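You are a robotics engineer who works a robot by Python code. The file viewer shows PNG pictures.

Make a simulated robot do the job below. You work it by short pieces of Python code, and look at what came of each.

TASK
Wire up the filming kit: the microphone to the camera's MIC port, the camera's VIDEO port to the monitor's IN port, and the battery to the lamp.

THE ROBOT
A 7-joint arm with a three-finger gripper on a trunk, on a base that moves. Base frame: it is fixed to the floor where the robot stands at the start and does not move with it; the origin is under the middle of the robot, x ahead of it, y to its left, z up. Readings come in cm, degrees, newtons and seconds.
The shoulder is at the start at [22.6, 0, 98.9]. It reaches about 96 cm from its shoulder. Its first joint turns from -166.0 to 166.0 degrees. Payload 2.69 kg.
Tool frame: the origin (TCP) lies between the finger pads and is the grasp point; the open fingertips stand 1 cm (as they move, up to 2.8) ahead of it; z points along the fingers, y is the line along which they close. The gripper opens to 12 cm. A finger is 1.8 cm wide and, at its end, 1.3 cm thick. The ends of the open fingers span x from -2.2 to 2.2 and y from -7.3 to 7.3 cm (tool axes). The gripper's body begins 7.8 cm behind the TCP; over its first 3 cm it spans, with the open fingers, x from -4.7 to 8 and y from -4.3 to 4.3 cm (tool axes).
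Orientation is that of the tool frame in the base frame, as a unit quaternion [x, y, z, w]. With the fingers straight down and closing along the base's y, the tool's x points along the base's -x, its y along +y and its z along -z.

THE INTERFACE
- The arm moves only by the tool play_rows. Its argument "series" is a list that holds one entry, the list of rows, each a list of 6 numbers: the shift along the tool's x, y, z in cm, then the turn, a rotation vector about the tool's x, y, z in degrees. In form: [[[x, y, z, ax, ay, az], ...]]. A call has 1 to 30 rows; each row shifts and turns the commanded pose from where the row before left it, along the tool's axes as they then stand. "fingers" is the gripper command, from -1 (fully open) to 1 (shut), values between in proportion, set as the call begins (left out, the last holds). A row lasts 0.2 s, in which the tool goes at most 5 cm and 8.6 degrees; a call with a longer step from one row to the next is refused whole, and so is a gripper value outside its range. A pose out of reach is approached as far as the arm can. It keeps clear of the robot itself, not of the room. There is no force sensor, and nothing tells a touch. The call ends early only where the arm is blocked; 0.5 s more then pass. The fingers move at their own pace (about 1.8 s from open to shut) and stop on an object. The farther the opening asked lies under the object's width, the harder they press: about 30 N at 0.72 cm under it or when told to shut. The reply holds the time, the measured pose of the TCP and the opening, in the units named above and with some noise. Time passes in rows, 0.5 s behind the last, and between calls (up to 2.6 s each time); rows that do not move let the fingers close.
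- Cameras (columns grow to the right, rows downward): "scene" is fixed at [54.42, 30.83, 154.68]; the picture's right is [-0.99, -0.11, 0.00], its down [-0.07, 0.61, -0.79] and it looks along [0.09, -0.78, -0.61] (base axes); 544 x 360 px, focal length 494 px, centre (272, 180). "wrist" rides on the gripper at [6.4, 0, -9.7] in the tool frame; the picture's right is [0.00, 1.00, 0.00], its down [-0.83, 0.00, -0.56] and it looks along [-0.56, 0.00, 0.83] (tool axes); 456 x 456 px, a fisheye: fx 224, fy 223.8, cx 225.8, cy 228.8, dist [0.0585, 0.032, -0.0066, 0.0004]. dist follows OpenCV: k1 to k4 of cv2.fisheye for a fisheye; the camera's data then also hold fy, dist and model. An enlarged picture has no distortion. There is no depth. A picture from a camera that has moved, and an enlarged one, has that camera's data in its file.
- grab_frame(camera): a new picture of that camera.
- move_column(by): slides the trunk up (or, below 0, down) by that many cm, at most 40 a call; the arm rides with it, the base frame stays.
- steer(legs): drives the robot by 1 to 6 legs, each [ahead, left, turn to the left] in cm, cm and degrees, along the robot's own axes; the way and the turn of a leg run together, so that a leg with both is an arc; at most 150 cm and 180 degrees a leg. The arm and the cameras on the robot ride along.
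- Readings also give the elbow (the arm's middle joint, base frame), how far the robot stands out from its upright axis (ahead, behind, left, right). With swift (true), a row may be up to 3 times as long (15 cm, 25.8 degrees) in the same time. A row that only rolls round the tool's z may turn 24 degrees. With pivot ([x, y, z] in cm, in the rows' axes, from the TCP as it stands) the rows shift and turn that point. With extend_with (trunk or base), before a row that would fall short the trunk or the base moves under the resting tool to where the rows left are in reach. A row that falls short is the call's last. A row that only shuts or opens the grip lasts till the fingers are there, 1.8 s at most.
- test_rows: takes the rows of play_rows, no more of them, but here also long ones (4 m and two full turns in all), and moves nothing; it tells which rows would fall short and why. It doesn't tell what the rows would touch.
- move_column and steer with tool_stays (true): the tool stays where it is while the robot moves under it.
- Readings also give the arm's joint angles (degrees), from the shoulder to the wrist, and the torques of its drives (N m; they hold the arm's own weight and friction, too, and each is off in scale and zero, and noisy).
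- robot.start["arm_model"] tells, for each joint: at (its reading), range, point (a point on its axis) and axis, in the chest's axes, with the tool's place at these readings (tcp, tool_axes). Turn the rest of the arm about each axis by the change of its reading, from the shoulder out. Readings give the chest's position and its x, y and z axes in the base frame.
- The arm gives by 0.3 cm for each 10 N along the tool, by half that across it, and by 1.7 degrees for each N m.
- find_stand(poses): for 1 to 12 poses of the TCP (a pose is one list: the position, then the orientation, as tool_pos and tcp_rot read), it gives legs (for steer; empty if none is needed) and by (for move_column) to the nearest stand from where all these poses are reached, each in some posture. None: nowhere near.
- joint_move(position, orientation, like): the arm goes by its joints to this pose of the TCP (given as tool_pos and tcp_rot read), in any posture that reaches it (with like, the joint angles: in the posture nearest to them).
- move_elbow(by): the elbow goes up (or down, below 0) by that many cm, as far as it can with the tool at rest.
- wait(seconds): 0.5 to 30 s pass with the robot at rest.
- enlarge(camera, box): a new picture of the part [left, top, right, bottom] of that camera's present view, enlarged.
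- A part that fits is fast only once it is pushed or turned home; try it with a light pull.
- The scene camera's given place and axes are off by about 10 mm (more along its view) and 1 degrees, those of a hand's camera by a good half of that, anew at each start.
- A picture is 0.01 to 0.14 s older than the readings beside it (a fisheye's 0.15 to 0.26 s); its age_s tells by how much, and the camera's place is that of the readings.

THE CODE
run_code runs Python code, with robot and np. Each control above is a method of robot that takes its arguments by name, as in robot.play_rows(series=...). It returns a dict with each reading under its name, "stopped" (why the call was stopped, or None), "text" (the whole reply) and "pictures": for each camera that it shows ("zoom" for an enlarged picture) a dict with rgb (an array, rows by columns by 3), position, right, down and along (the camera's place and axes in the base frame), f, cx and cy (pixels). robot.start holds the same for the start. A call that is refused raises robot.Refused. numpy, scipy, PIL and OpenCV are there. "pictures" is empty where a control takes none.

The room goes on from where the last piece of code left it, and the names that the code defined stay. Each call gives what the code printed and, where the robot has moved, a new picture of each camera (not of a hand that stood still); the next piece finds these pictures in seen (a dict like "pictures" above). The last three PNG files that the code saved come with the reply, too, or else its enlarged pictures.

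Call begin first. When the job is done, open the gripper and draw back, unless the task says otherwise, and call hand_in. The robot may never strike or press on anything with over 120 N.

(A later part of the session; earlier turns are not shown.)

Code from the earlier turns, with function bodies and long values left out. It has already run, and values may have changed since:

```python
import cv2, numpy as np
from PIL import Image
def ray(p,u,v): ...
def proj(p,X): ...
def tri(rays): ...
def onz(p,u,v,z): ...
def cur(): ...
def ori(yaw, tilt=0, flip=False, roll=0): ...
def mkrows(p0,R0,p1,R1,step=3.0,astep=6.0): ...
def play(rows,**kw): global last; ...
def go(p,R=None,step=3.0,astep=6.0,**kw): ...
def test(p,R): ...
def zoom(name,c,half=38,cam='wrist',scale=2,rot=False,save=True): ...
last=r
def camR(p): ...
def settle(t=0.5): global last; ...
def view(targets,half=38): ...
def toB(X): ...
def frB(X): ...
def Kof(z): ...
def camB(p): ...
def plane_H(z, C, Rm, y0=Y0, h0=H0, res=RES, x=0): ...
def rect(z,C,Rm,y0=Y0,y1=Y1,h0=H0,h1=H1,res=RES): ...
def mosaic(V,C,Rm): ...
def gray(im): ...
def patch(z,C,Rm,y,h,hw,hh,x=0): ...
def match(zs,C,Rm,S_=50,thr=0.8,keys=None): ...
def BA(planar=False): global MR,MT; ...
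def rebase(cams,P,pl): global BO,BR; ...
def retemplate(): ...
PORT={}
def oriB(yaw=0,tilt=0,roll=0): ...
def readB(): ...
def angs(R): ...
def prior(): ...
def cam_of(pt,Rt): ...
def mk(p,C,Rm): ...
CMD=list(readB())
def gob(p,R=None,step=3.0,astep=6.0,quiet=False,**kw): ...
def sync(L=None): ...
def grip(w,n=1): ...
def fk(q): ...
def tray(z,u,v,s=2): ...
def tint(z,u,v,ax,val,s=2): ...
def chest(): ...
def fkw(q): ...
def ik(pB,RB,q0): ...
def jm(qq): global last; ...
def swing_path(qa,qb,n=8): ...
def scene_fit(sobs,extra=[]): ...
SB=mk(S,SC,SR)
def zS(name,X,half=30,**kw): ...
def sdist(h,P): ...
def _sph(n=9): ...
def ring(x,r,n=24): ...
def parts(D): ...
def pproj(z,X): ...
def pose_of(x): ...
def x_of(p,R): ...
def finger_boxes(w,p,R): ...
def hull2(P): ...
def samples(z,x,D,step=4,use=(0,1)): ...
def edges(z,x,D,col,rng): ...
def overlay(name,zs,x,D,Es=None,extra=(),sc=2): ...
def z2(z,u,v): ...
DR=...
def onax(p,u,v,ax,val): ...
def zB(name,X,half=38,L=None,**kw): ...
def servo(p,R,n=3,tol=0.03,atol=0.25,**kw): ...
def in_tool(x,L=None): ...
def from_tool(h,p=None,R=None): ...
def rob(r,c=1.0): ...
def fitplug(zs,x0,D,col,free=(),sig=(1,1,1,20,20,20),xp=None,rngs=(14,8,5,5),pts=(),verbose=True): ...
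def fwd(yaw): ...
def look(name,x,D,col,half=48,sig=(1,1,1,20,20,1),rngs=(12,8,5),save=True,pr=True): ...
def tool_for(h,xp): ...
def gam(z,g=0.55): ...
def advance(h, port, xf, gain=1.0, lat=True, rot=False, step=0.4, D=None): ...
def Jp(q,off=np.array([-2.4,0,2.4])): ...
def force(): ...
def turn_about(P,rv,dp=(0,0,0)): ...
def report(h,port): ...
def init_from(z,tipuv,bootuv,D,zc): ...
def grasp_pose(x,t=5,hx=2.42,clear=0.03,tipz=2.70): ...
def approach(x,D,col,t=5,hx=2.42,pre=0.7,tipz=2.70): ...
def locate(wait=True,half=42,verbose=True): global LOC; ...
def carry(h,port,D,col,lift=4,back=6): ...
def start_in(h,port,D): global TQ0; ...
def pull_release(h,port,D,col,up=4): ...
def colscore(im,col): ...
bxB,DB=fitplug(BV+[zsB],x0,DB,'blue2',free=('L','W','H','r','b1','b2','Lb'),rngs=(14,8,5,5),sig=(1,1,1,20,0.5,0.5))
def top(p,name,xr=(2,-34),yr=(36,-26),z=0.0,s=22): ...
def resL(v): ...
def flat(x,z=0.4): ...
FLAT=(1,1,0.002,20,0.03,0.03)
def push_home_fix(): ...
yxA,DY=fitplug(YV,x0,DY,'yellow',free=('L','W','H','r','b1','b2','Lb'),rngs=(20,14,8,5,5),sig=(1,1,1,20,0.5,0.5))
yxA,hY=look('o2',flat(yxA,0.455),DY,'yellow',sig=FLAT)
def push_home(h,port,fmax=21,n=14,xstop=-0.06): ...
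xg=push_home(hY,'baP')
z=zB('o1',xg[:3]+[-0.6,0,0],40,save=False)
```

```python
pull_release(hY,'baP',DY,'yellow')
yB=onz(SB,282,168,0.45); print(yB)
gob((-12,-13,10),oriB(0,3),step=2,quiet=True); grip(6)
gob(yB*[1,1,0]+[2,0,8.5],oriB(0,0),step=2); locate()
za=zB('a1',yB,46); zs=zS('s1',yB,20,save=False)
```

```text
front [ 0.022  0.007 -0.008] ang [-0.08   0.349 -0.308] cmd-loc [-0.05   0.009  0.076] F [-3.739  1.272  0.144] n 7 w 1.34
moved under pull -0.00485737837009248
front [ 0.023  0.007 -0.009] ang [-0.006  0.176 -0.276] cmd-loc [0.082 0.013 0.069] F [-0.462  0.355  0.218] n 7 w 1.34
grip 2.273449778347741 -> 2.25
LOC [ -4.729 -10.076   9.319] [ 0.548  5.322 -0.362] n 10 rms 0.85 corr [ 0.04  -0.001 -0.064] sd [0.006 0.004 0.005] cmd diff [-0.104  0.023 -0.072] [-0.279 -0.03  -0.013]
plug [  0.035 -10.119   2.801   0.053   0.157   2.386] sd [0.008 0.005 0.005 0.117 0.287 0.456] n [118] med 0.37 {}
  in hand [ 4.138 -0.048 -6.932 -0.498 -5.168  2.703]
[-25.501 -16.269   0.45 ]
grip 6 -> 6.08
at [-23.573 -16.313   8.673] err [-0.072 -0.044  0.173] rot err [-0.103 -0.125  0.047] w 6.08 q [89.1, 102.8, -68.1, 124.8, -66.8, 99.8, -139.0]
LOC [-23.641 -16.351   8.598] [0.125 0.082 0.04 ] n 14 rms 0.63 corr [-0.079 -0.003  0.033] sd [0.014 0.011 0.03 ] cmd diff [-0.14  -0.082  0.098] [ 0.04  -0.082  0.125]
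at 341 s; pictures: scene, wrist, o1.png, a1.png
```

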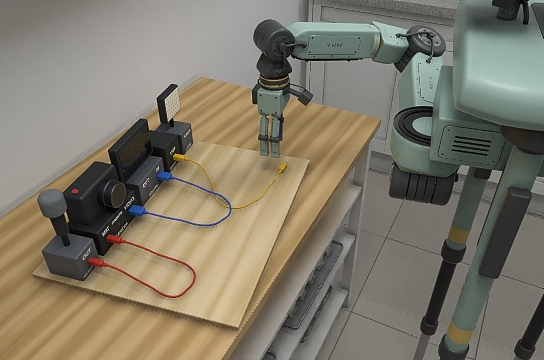

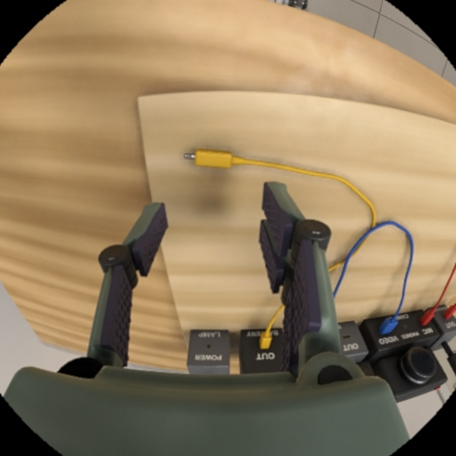

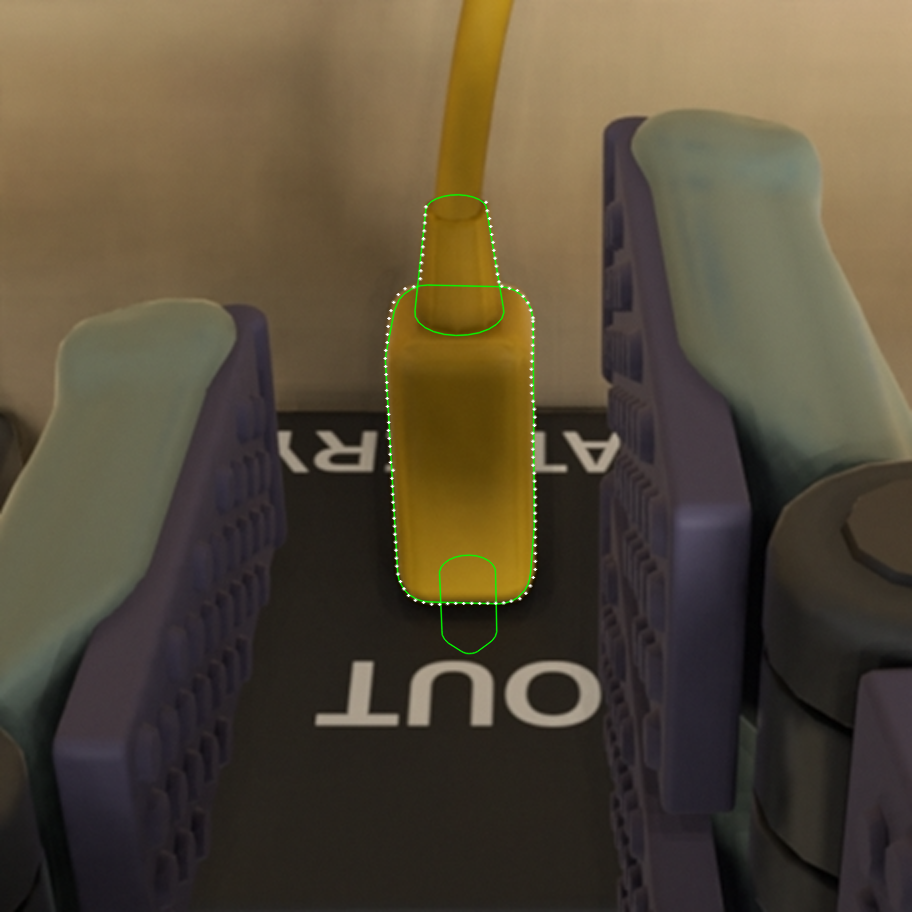

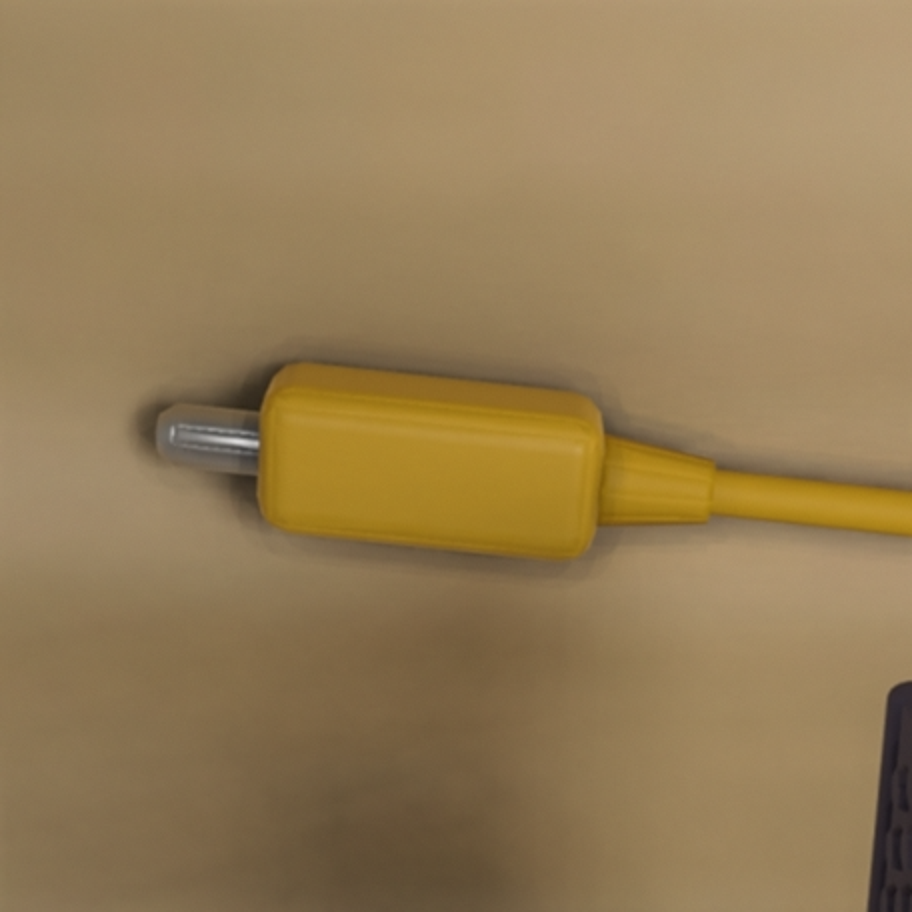

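```python
x0=init_from(za,(157,432),(712,491),DY,0.455)
x,_=fitplug([za,zs],x0,DY,'yellow',sig=(1,1,1,20,0.5,0.5))
yxB,_=fitplug([za],x0,DY,'yellow',sig=FLAT)
yxB0=yxB.copy()
yxB,h=approach(flat(yxB,0.455),DY,'yellow',t=5,hx=2.45,pre=0.7,tipz=2.70)
print(last['joint angles'],last['joint torques'])
```

```text
plug [-25.859 -17.989   0.45  -96.335  -0.616   0.607] sd [0.005 0.004 0.013 0.13  0.319 0.34 ] n [136, 71] med 0.36 {}
plug [-25.865 -17.992   0.455 -96.533  -0.      0.005] sd [0.004 0.004 0.002 0.098 0.03  0.03 ] n [137] med 0.3 {}
grip 1.9734497783477412 -> 2.06
plug [-25.916 -18.084   0.456 -96.699   0.001   0.006] sd [0.004 0.005 0.002 0.101 0.03  0.03 ] n [143] med 0.68 {}
  in hand [ 2.26   0.027 -4.33  -0.205 -5.131  0.091]
servo [-25.696 -15.377   4.327] [-97.004   5.146  -0.081] err [-0.09   0.068  0.116] [-0.135  0.098 -0.305] n 0 cmd-loc [ 0.177 -0.031 -0.134]
plug [-25.981 -18.017   0.457 -96.631   0.001   0.012] sd [0.004 0.005 0.002 0.108 0.03  0.03 ] n [143] med 0.72 {}
  in hand [ 2.298  0.044 -4.093  0.375 -5.144  0.127]
plug [-25.93  -18.015   0.457 -96.76    0.002   0.014] sd [0.004 0.005 0.002 0.092 0.03  0.03 ] n [150] med 0.55 {}
  in hand [ 2.389  0.019 -2.747  0.239 -5.034  0.153]
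LOC [-25.63  -15.353   2.76 ] [-96.947   5.083  -0.071] n 0 rms None corr [0. 0. 0.] sd [0.06 0.06 0.06] cmd diff [-0.14   0.02   0.104] [-0.183  0.265  0.026]
want [-25.618 -15.377   2.711]
plug [-25.9   -18.018   0.458 -96.673   0.001   0.019] sd [0.004 0.005 0.002 0.09  0.03  0.03 ] n [150] med 0.56 {}
  in hand [ 2.464  0.057 -2.53   0.275 -5.082  0.114]
[90.9, 108.9, -77.8, 133.4, -71.1, 89.6, -38.3] [2.0, 11.03, 7.64, -1.31, -0.08, 0.0, 0.28]
at 352 s; pictures: scene, wrist, o1.png
```

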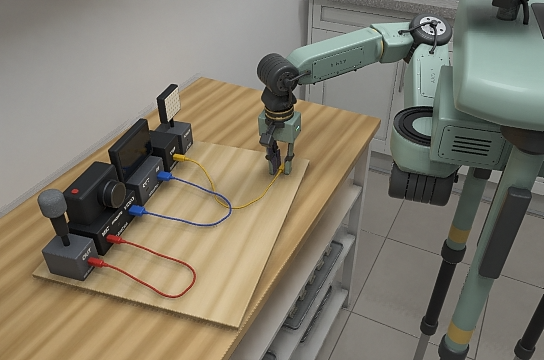

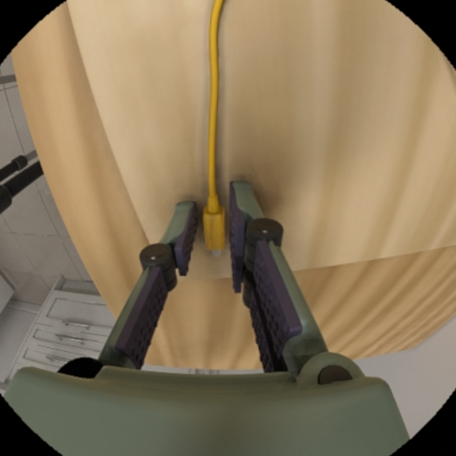

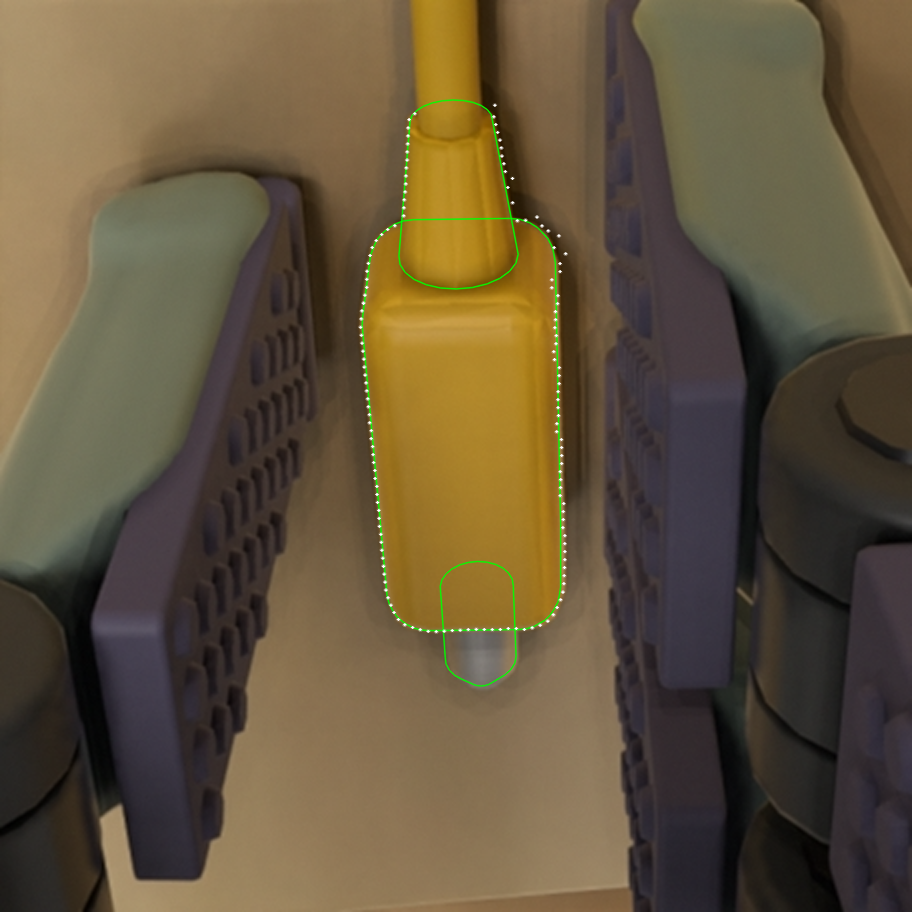

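```python
gob(CMD[0]+[0.04,0,-0.06],quiet=True)
grip(0.5); locate()
x,h=look('o2',flat(yxB,0.455),DY,'yellow',save=False)
yxB,hY2=look('o2',flat(yxB,0.455),DY,'yellow',sig=FLAT,save=False)
hY2[5]=0
assert 2.3<hY2[0]<2.7 and abs(hY2[1])<0.06
h2=carry(hY2,'laP',DY,'yellow',lift=4,back=6)
```

```text
grip 0.5 -> 1.32
LOC [-25.573 -15.345   2.624] [-96.932   4.779   0.084] n 0 rms None corr [0. 0. 0.] sd [0.06 0.06 0.06] cmd diff [-0.123  0.028  0.028] [0.101 0.075 0.042]
plug [-25.889 -17.837   0.536 -97.701  -2.271  -0.484] sd [0.007 0.023 0.02  0.1   0.634 0.515] n [144] med 0.47 {}
  in hand [ 2.329 -0.016 -2.29  -0.778 -7.048 -0.633]
plug [-25.902 -17.94    0.455 -97.474  -0.001   0.004] sd [0.003 0.004 0.002 0.083 0.03  0.03 ] n [146] med 0.65 {}
  in hand [ 2.426 -0.016 -2.379 -0.545 -4.779 -0.125]
at [-10.783 -18.03    6.033] err [-0.167  0.117  0.062] rot err [-0.455  0.125 -0.07 ] w 1.32 q [74.2, 98.2, -75.1, 106.3, -80.7, 98.2, -145.8]
at [ -5.071 -18.027   4.943] err [-0.106  0.12  -0.028] rot err [-0.444  0.011 -0.07 ] w 1.32 q [66.4, 98.2, -78.3, 95.2, -83.5, 97.0, -149.6]
LOC [ -5.009 -18.152   4.937] [ 0.561  4.794 -0.477] n 5 rms 0.53 corr [ 0.081 -0.065  0.009] sd [0.008 0.004 0.009] cmd diff [-0.043 -0.004 -0.034] [-0.431 -0.02   0.018]
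plug [ -2.386 -18.165   2.768  -0.114  -0.002   0.358] sd [0.006 0.003 0.005 0.076 0.099 0.33 ] n [151] med 0.5 {}
  in hand [ 2.432 -0.021 -2.381 -0.677 -4.802  0.778]
  was     [ 2.426 -0.016 -2.379 -0.545 -4.779  0.   ]
at 361 s; pictures: scene, wrist, o1.png, s1.png
```

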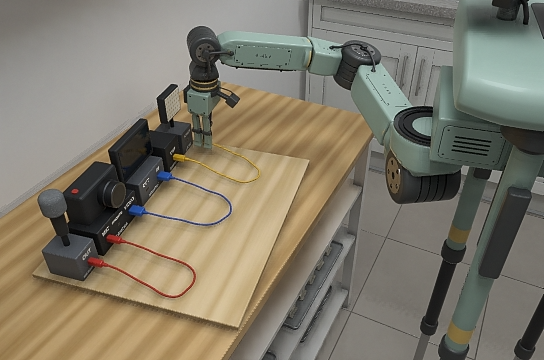

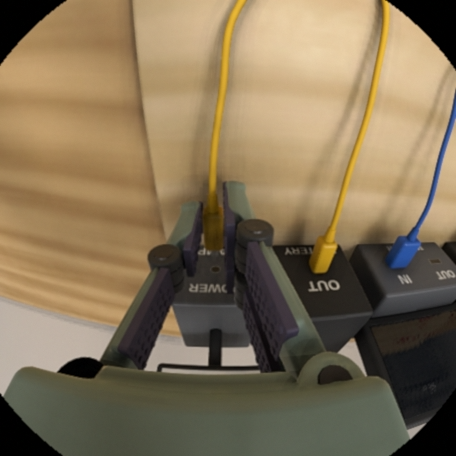

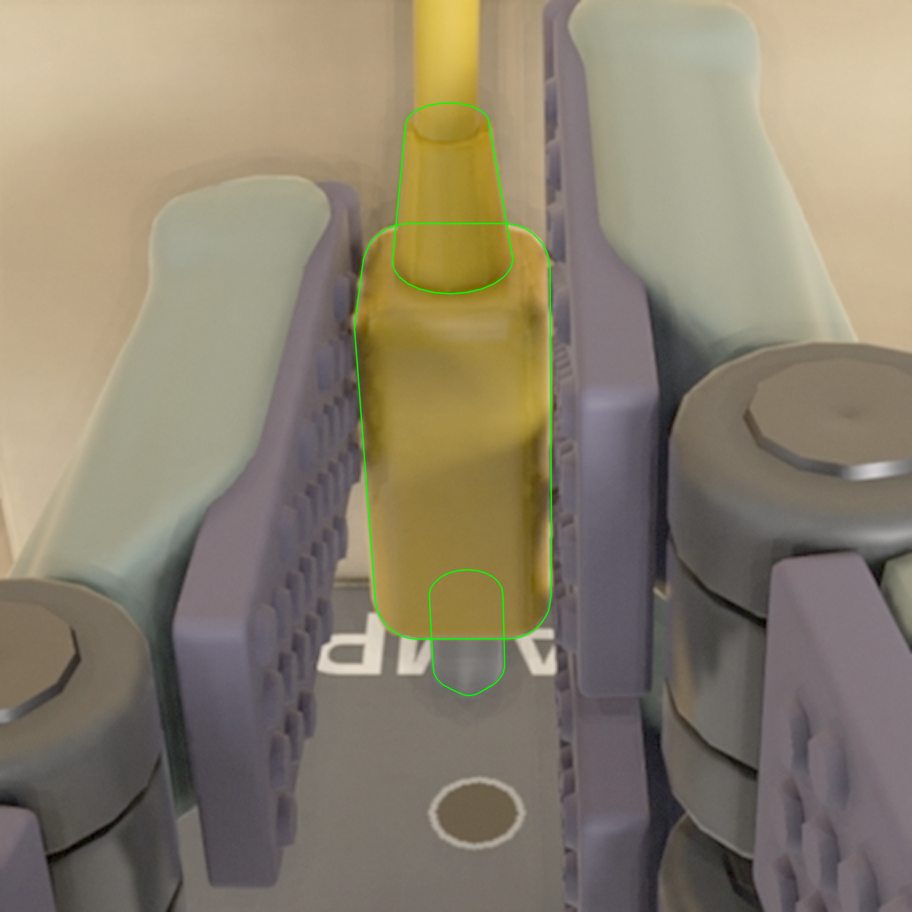

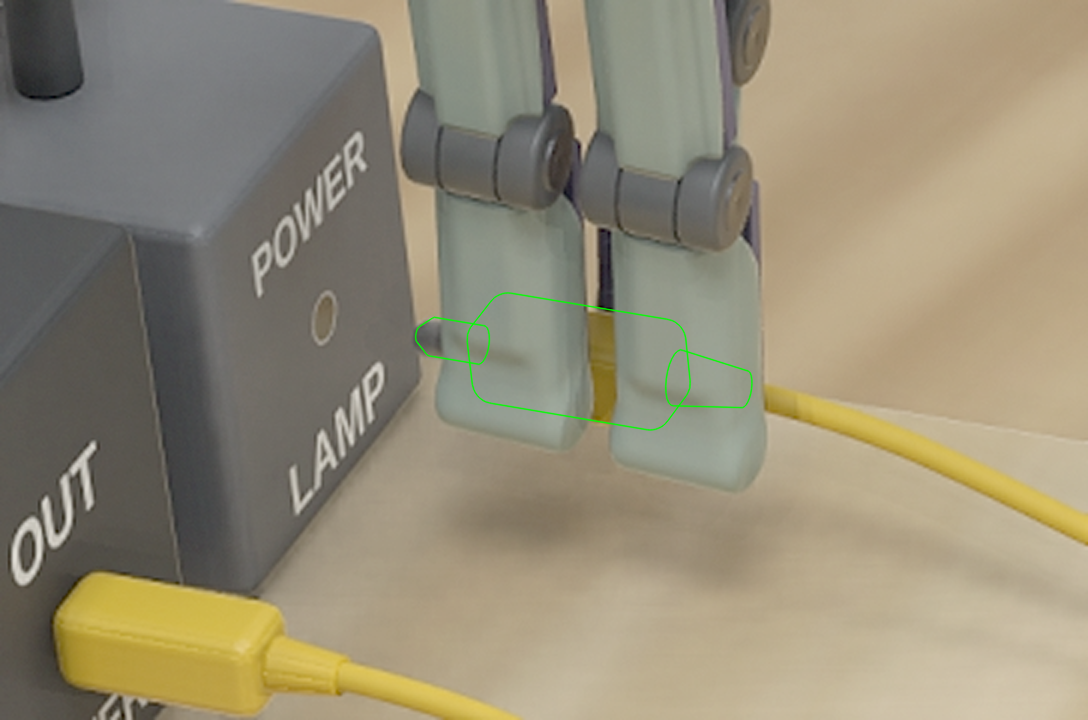

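```python
hY2=hY2+[0.032,-0.004,-0.04,-0.05,-0.1,0]
xg=start_in(hY2,'laP',DY)
z=zB('o1',xg[:3]+[0.0,0,0],32,save=False); overlay('o1',[gam(z)],xg,DY)
```

```text
front [-1.972 -0.057  0.031] tip [-1.022 -0.058  0.027] ang [-0.046 -0.26   0.034] cmd-loc [ 0.056  0.06  -0.009] [ 0.397 -0.24   0.028] n 5 tq [1.79, 16.62, 9.48, 0.39, -0.08, -0.19, 0.25]
front [-1.692  0.029  0.029] tip [-0.742  0.028  0.024] ang [-0.057 -0.273  0.033] cmd-loc [ 0.097  0.021 -0.029] [ 0.398 -0.253  0.039] n 5 tq [2.47, 17.26, 10.17, -0.01, -0.11, -0.14, 0.29]
front [-1.405 -0.048  0.031] tip [-0.455 -0.048  0.026] ang [-0.058 -0.308  0.022] cmd-loc [ 0.101  0.077 -0.05 ] [ 0.409 -0.288  0.039] n 5 tq [2.0, 16.84, 10.27, 0.16, -0.12, -0.17, 0.31]
front [-1.138  0.033 -0.036] tip [-0.188  0.032 -0.041] ang [-0.018 -0.316  0.07 ] cmd-loc [0.089 0.029 0.001] [ 0.361 -0.295 -0.001] n 4 tq [2.77, 17.4, 10.53, 0.25, -0.13, -0.2, 0.33]
front [-0.862  0.016 -0.009] tip [ 0.088  0.016 -0.015] ang [-0.018 -0.315  0.076] cmd-loc [ 0.101  0.03  -0.005] [ 0.356 -0.294 -0.001] n 3 tq [2.04, 16.43, 10.03, 0.02, -0.18, -0.54, 0.32]
   F [ 1.66   0.455 -1.63 ]
front [-0.706  0.006  0.002] tip [ 0.244  0.01  -0.003] ang [ 0.222 -0.27   0.312] cmd-loc [ 0.209  0.056 -0.009] [ 0.12  -0.249 -0.24 ] n 3 tq [2.17, 17.33, 10.3, -0.56, -0.9, -1.07, 0.31]
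   F [ 4.683 -0.901 -0.928]
at 368 s; pictures: scene, wrist, o1.png
```

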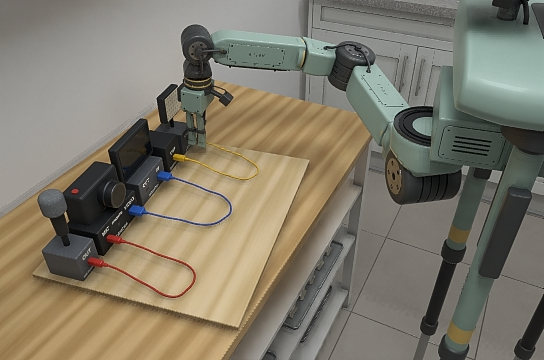

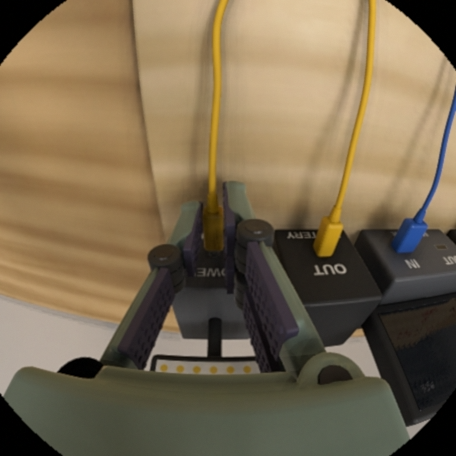

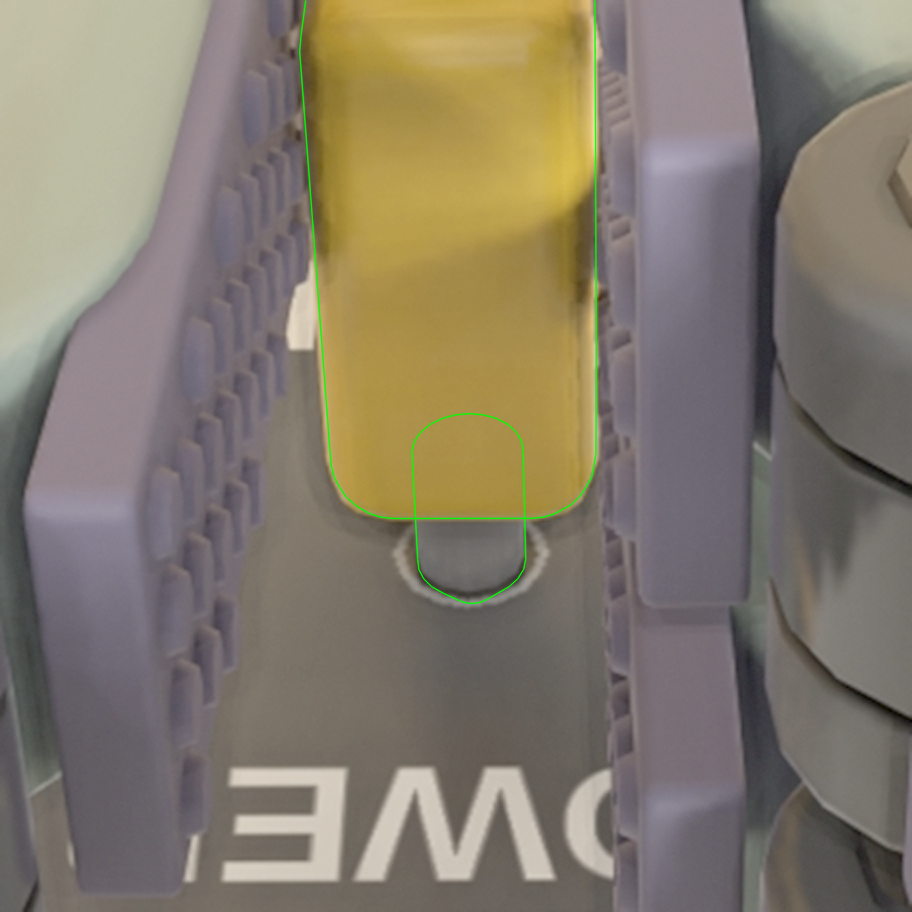

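```python
xg=push_home(hY2,'laP')
z=zB('o1',xg[:3]+[-0.6,0,0],40,save=False); overlay('o1',[gam(z)],xg,DY)
```

```text
front [-0.579  0.008  0.001] ang [ 0.173 -0.369  0.31 ] cmd-loc [ 0.278  0.051 -0.013] F [ 7.239 -0.972 -0.769] n 3 w 1.32
front [-0.435  0.011 -0.01 ] ang [ 0.335 -0.441  0.376] cmd-loc [ 0.32   0.058 -0.019] F [11.47  -2.217 -2.957] n 3 w 1.32
front [-0.384  0.01  -0.015] ang [0.385 0.056 0.202] cmd-loc [ 0.474  0.055 -0.008] F [13.04  -0.23  -2.169] n 3 w 1.32
front [-0.091  0.006 -0.006] ang [0.269 0.306 0.187] cmd-loc [ 0.39   0.053 -0.005] F [10.228  0.075 -2.101] n 3 w 1.32
front [ 0.013  0.015 -0.022] ang [0.348 0.206 0.237] cmd-loc [0.382 0.05  0.007] F [11.817 -0.731 -2.633] n 3 w 1.32
front [-0.01   0.001  0.003] ang [ 0.279 -0.142  0.206] cmd-loc [ 0.492  0.059 -0.035] F [14.06 -0.44 -0.82] n 3 w 1.32
front [ 0.001  0.006 -0.001] ang [ 0.233 -0.213  0.166] cmd-loc [ 0.578  0.05  -0.034] F [17.469 -0.074 -2.628] n 3 w 1.32
hard stop
at 375 s; pictures: scene, wrist, o1.png
```

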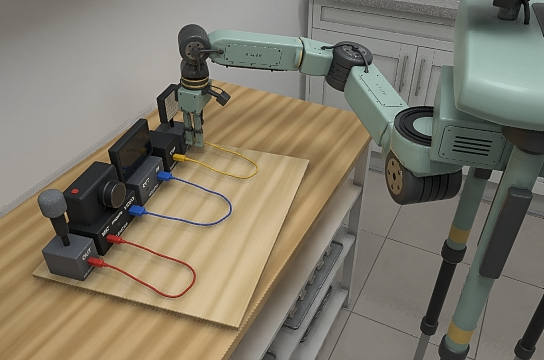

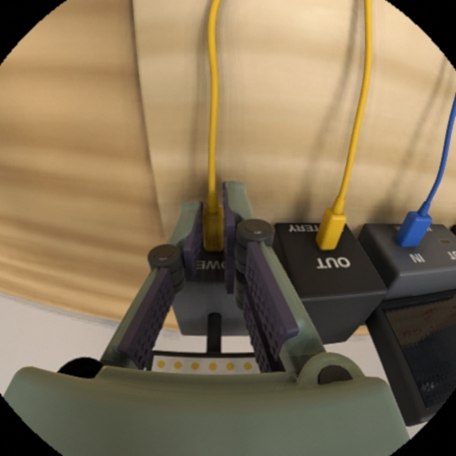

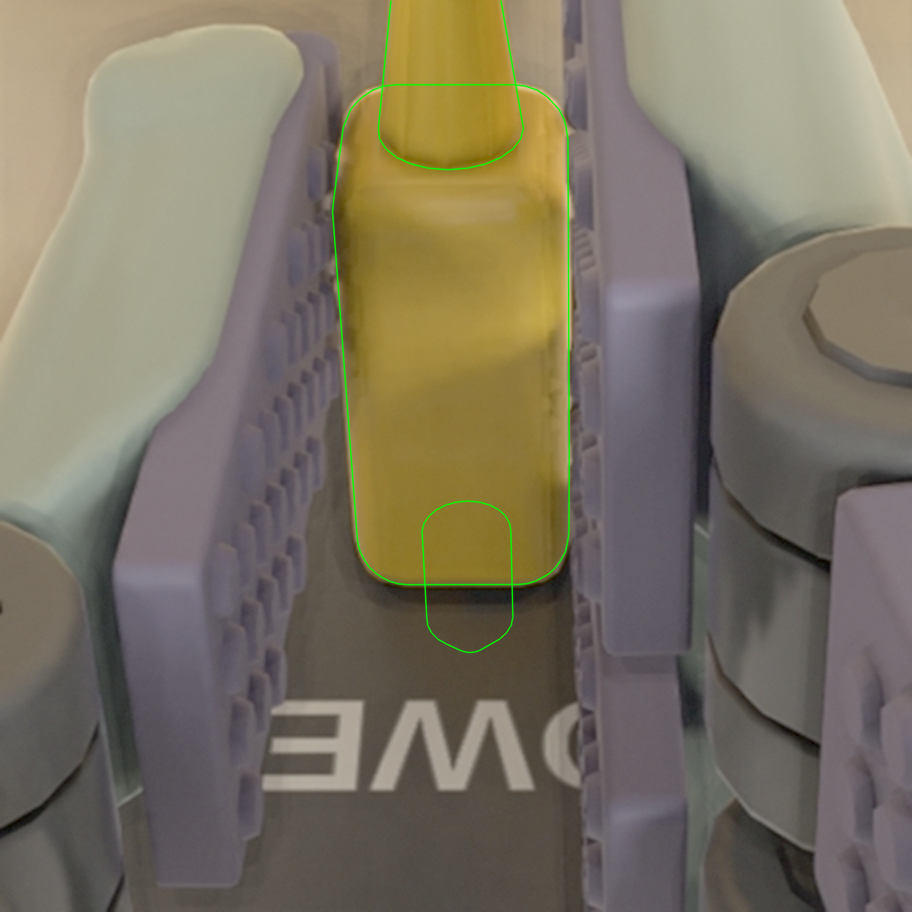

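```python
pull_release(hY2,'laP',DY,'yellow')
gob((-12,-15,14),oriB(0,3),step=2,quiet=True)
grip(12)
gob((-20,3,18),oriB(0,5),step=2.5); settle(3); locate()
ims=[]
for k,D,col in [('micP',DR,'red'),('cmP',DR,'red'),('viP',DB,'blue2'),('miP',DB,'blue2'),('baP',DY,'yellow'),('laP',DY,'yellow')]:
    x0=np.r_[PORT[k],0,0,0]
    zs=zS('tmp',PORT[k]+[-1.2,0,0.5],20,save=False)
    x,_=fitplug([zs],x0,D,col,sig=(1,0.01,0.01,1,1,3),rngs=(8,5,5),verbose=False)
    print(k,'gap to face (cm)',round(-x[0],3),'edges',len(fitplug.E[0]))
    ims.append(zs['rgb'])
Image.fromarray(np.vstack([np.hstack(ims[:3]),np.hstack(ims[3:])])).save('all.png')
zoom('sc',(150,200),125,cam='scene')
```

```text
front [ 0.026  0.017 -0.024] ang [ 0.35  -0.112  0.425] cmd-loc [-0.096  0.055  0.024] F [-3.251 -0.961 -0.313] n 3 w 1.32
moved under pull 0.0246292298029811
front [-0.013  0.001  0.012] ang [ 0.108 -0.21   0.241] cmd-loc [ 0.08   0.053 -0.017] F [-0.384  0.849 -0.005] n 3 w 1.32
grip 2.273449778347741 -> 2.23
LOC [ -4.659 -18.134   9.278] [0.68  4.751 0.202] n 6 rms 0.59 corr [ 0.047  0.021 -0.102] sd [0.011 0.005 0.011] cmd diff [-0.079 -0.028 -0.031] [-0.181  0.109  0.106]
plug [  0.016 -18.133   2.804   0.229   0.094   3.027] sd [0.008 0.005 0.005 0.112 0.286 0.466] n [117] med 0.35 {}
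  in hand [ 4.122 -0.078 -6.838 -0.452 -4.655  2.788]
grip 12 -> 11.94
at [-20.006   3.093  17.833] err [-0.006  0.093 -0.167] rot err [-0.33   0.13  -0.331] w 11.94 q [59.9, 115.5, -61.4, 116.9, -58.5, 99.6, -112.6]
LOC [-19.979   3.075  17.773] [-0.194  4.759 -0.352] n 12 rms 0.41 corr [ 0.01   0.039 -0.037] sd [0.018 0.02  0.022] cmd diff [ 0.021  0.075 -0.227] [-0.351  0.241 -0.195]
micP gap to face (cm) -0.005 edges 111
cmP gap to face (cm) -0.018 edges 105
viP gap to face (cm) -0.005 edges 88
miP gap to face (cm) -0.005 edges 73
baP gap to face (cm) -0.031 edges 89
laP gap to face (cm) -0.021 edges 81
at 388 s; pictures: scene, wrist, o1.png, all.png, sc.png
```

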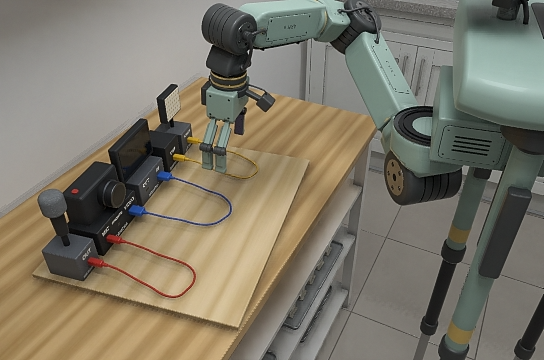

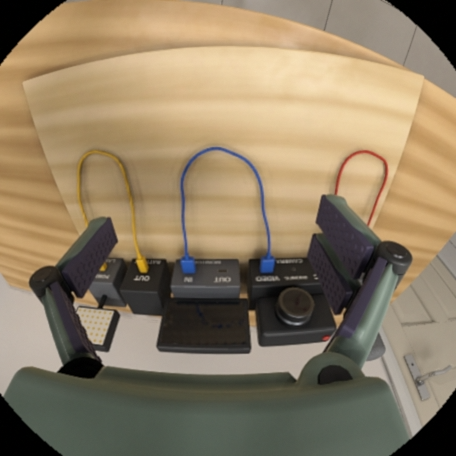

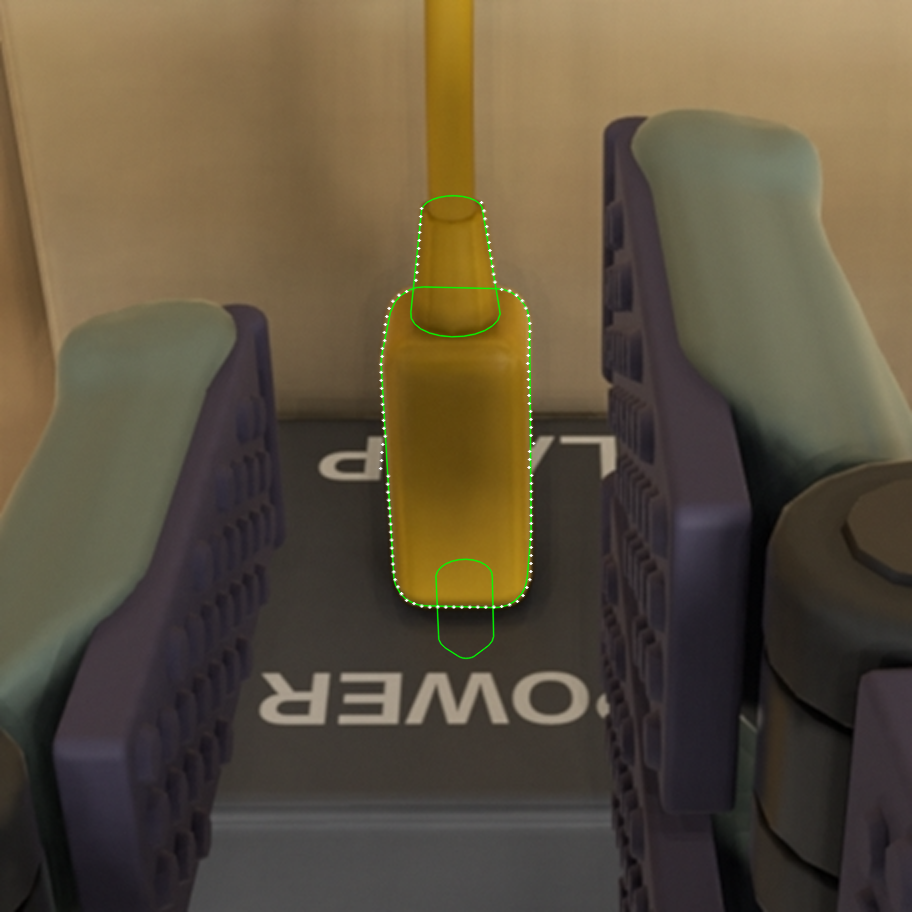

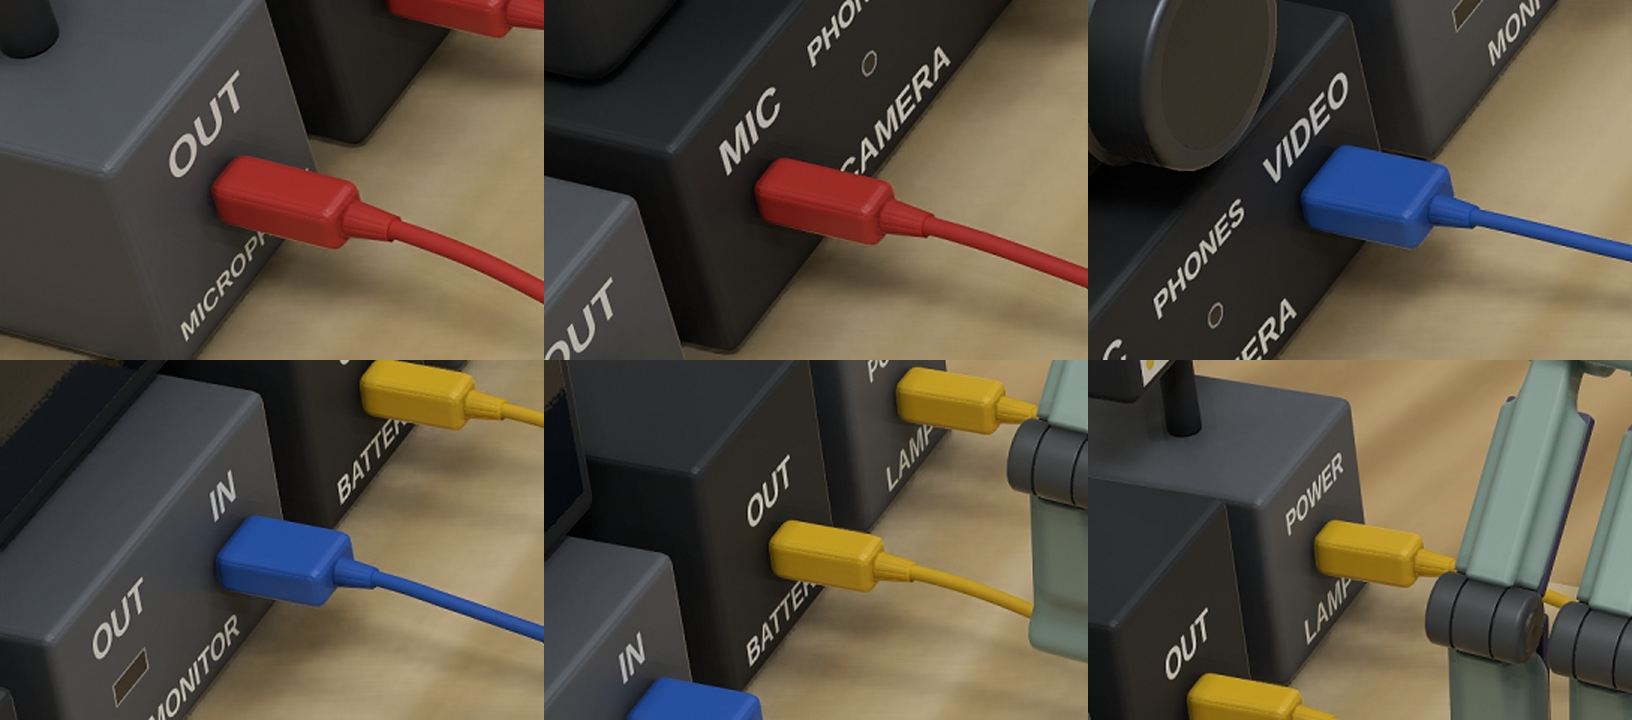

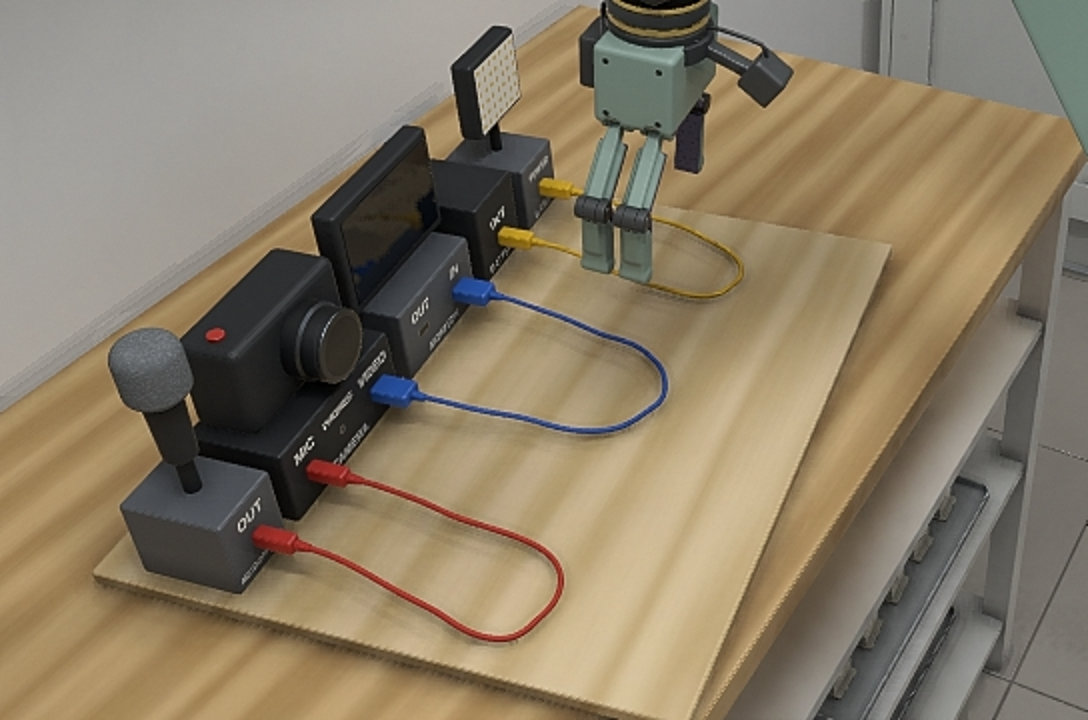

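```python
gob((-28,2,23),oriB(0,8),step=2.5); settle(2); print(last['width'])
```

```text
at [-28.011   2.04   22.923] err [-0.011  0.04  -0.077] rot err [-0.146 -0.193  0.005] w 11.94 q [67.8, 116.5, -45.0, 123.6, -49.3, 104.2, -106.9]
11.94
at 392 s; pictures: scene, wrist
```

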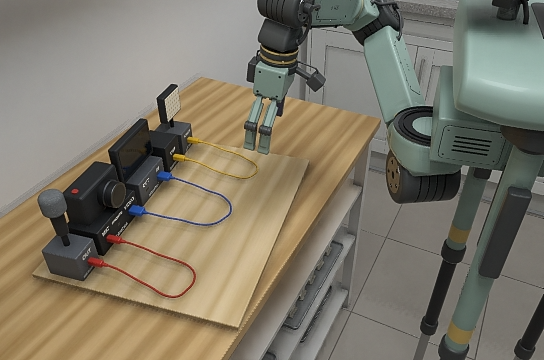

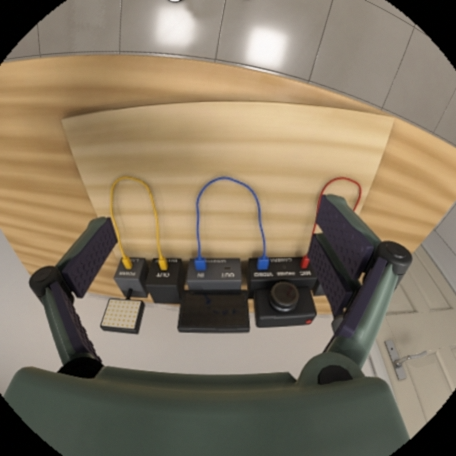

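Request:
hand_in()

```text
Handed in.
```

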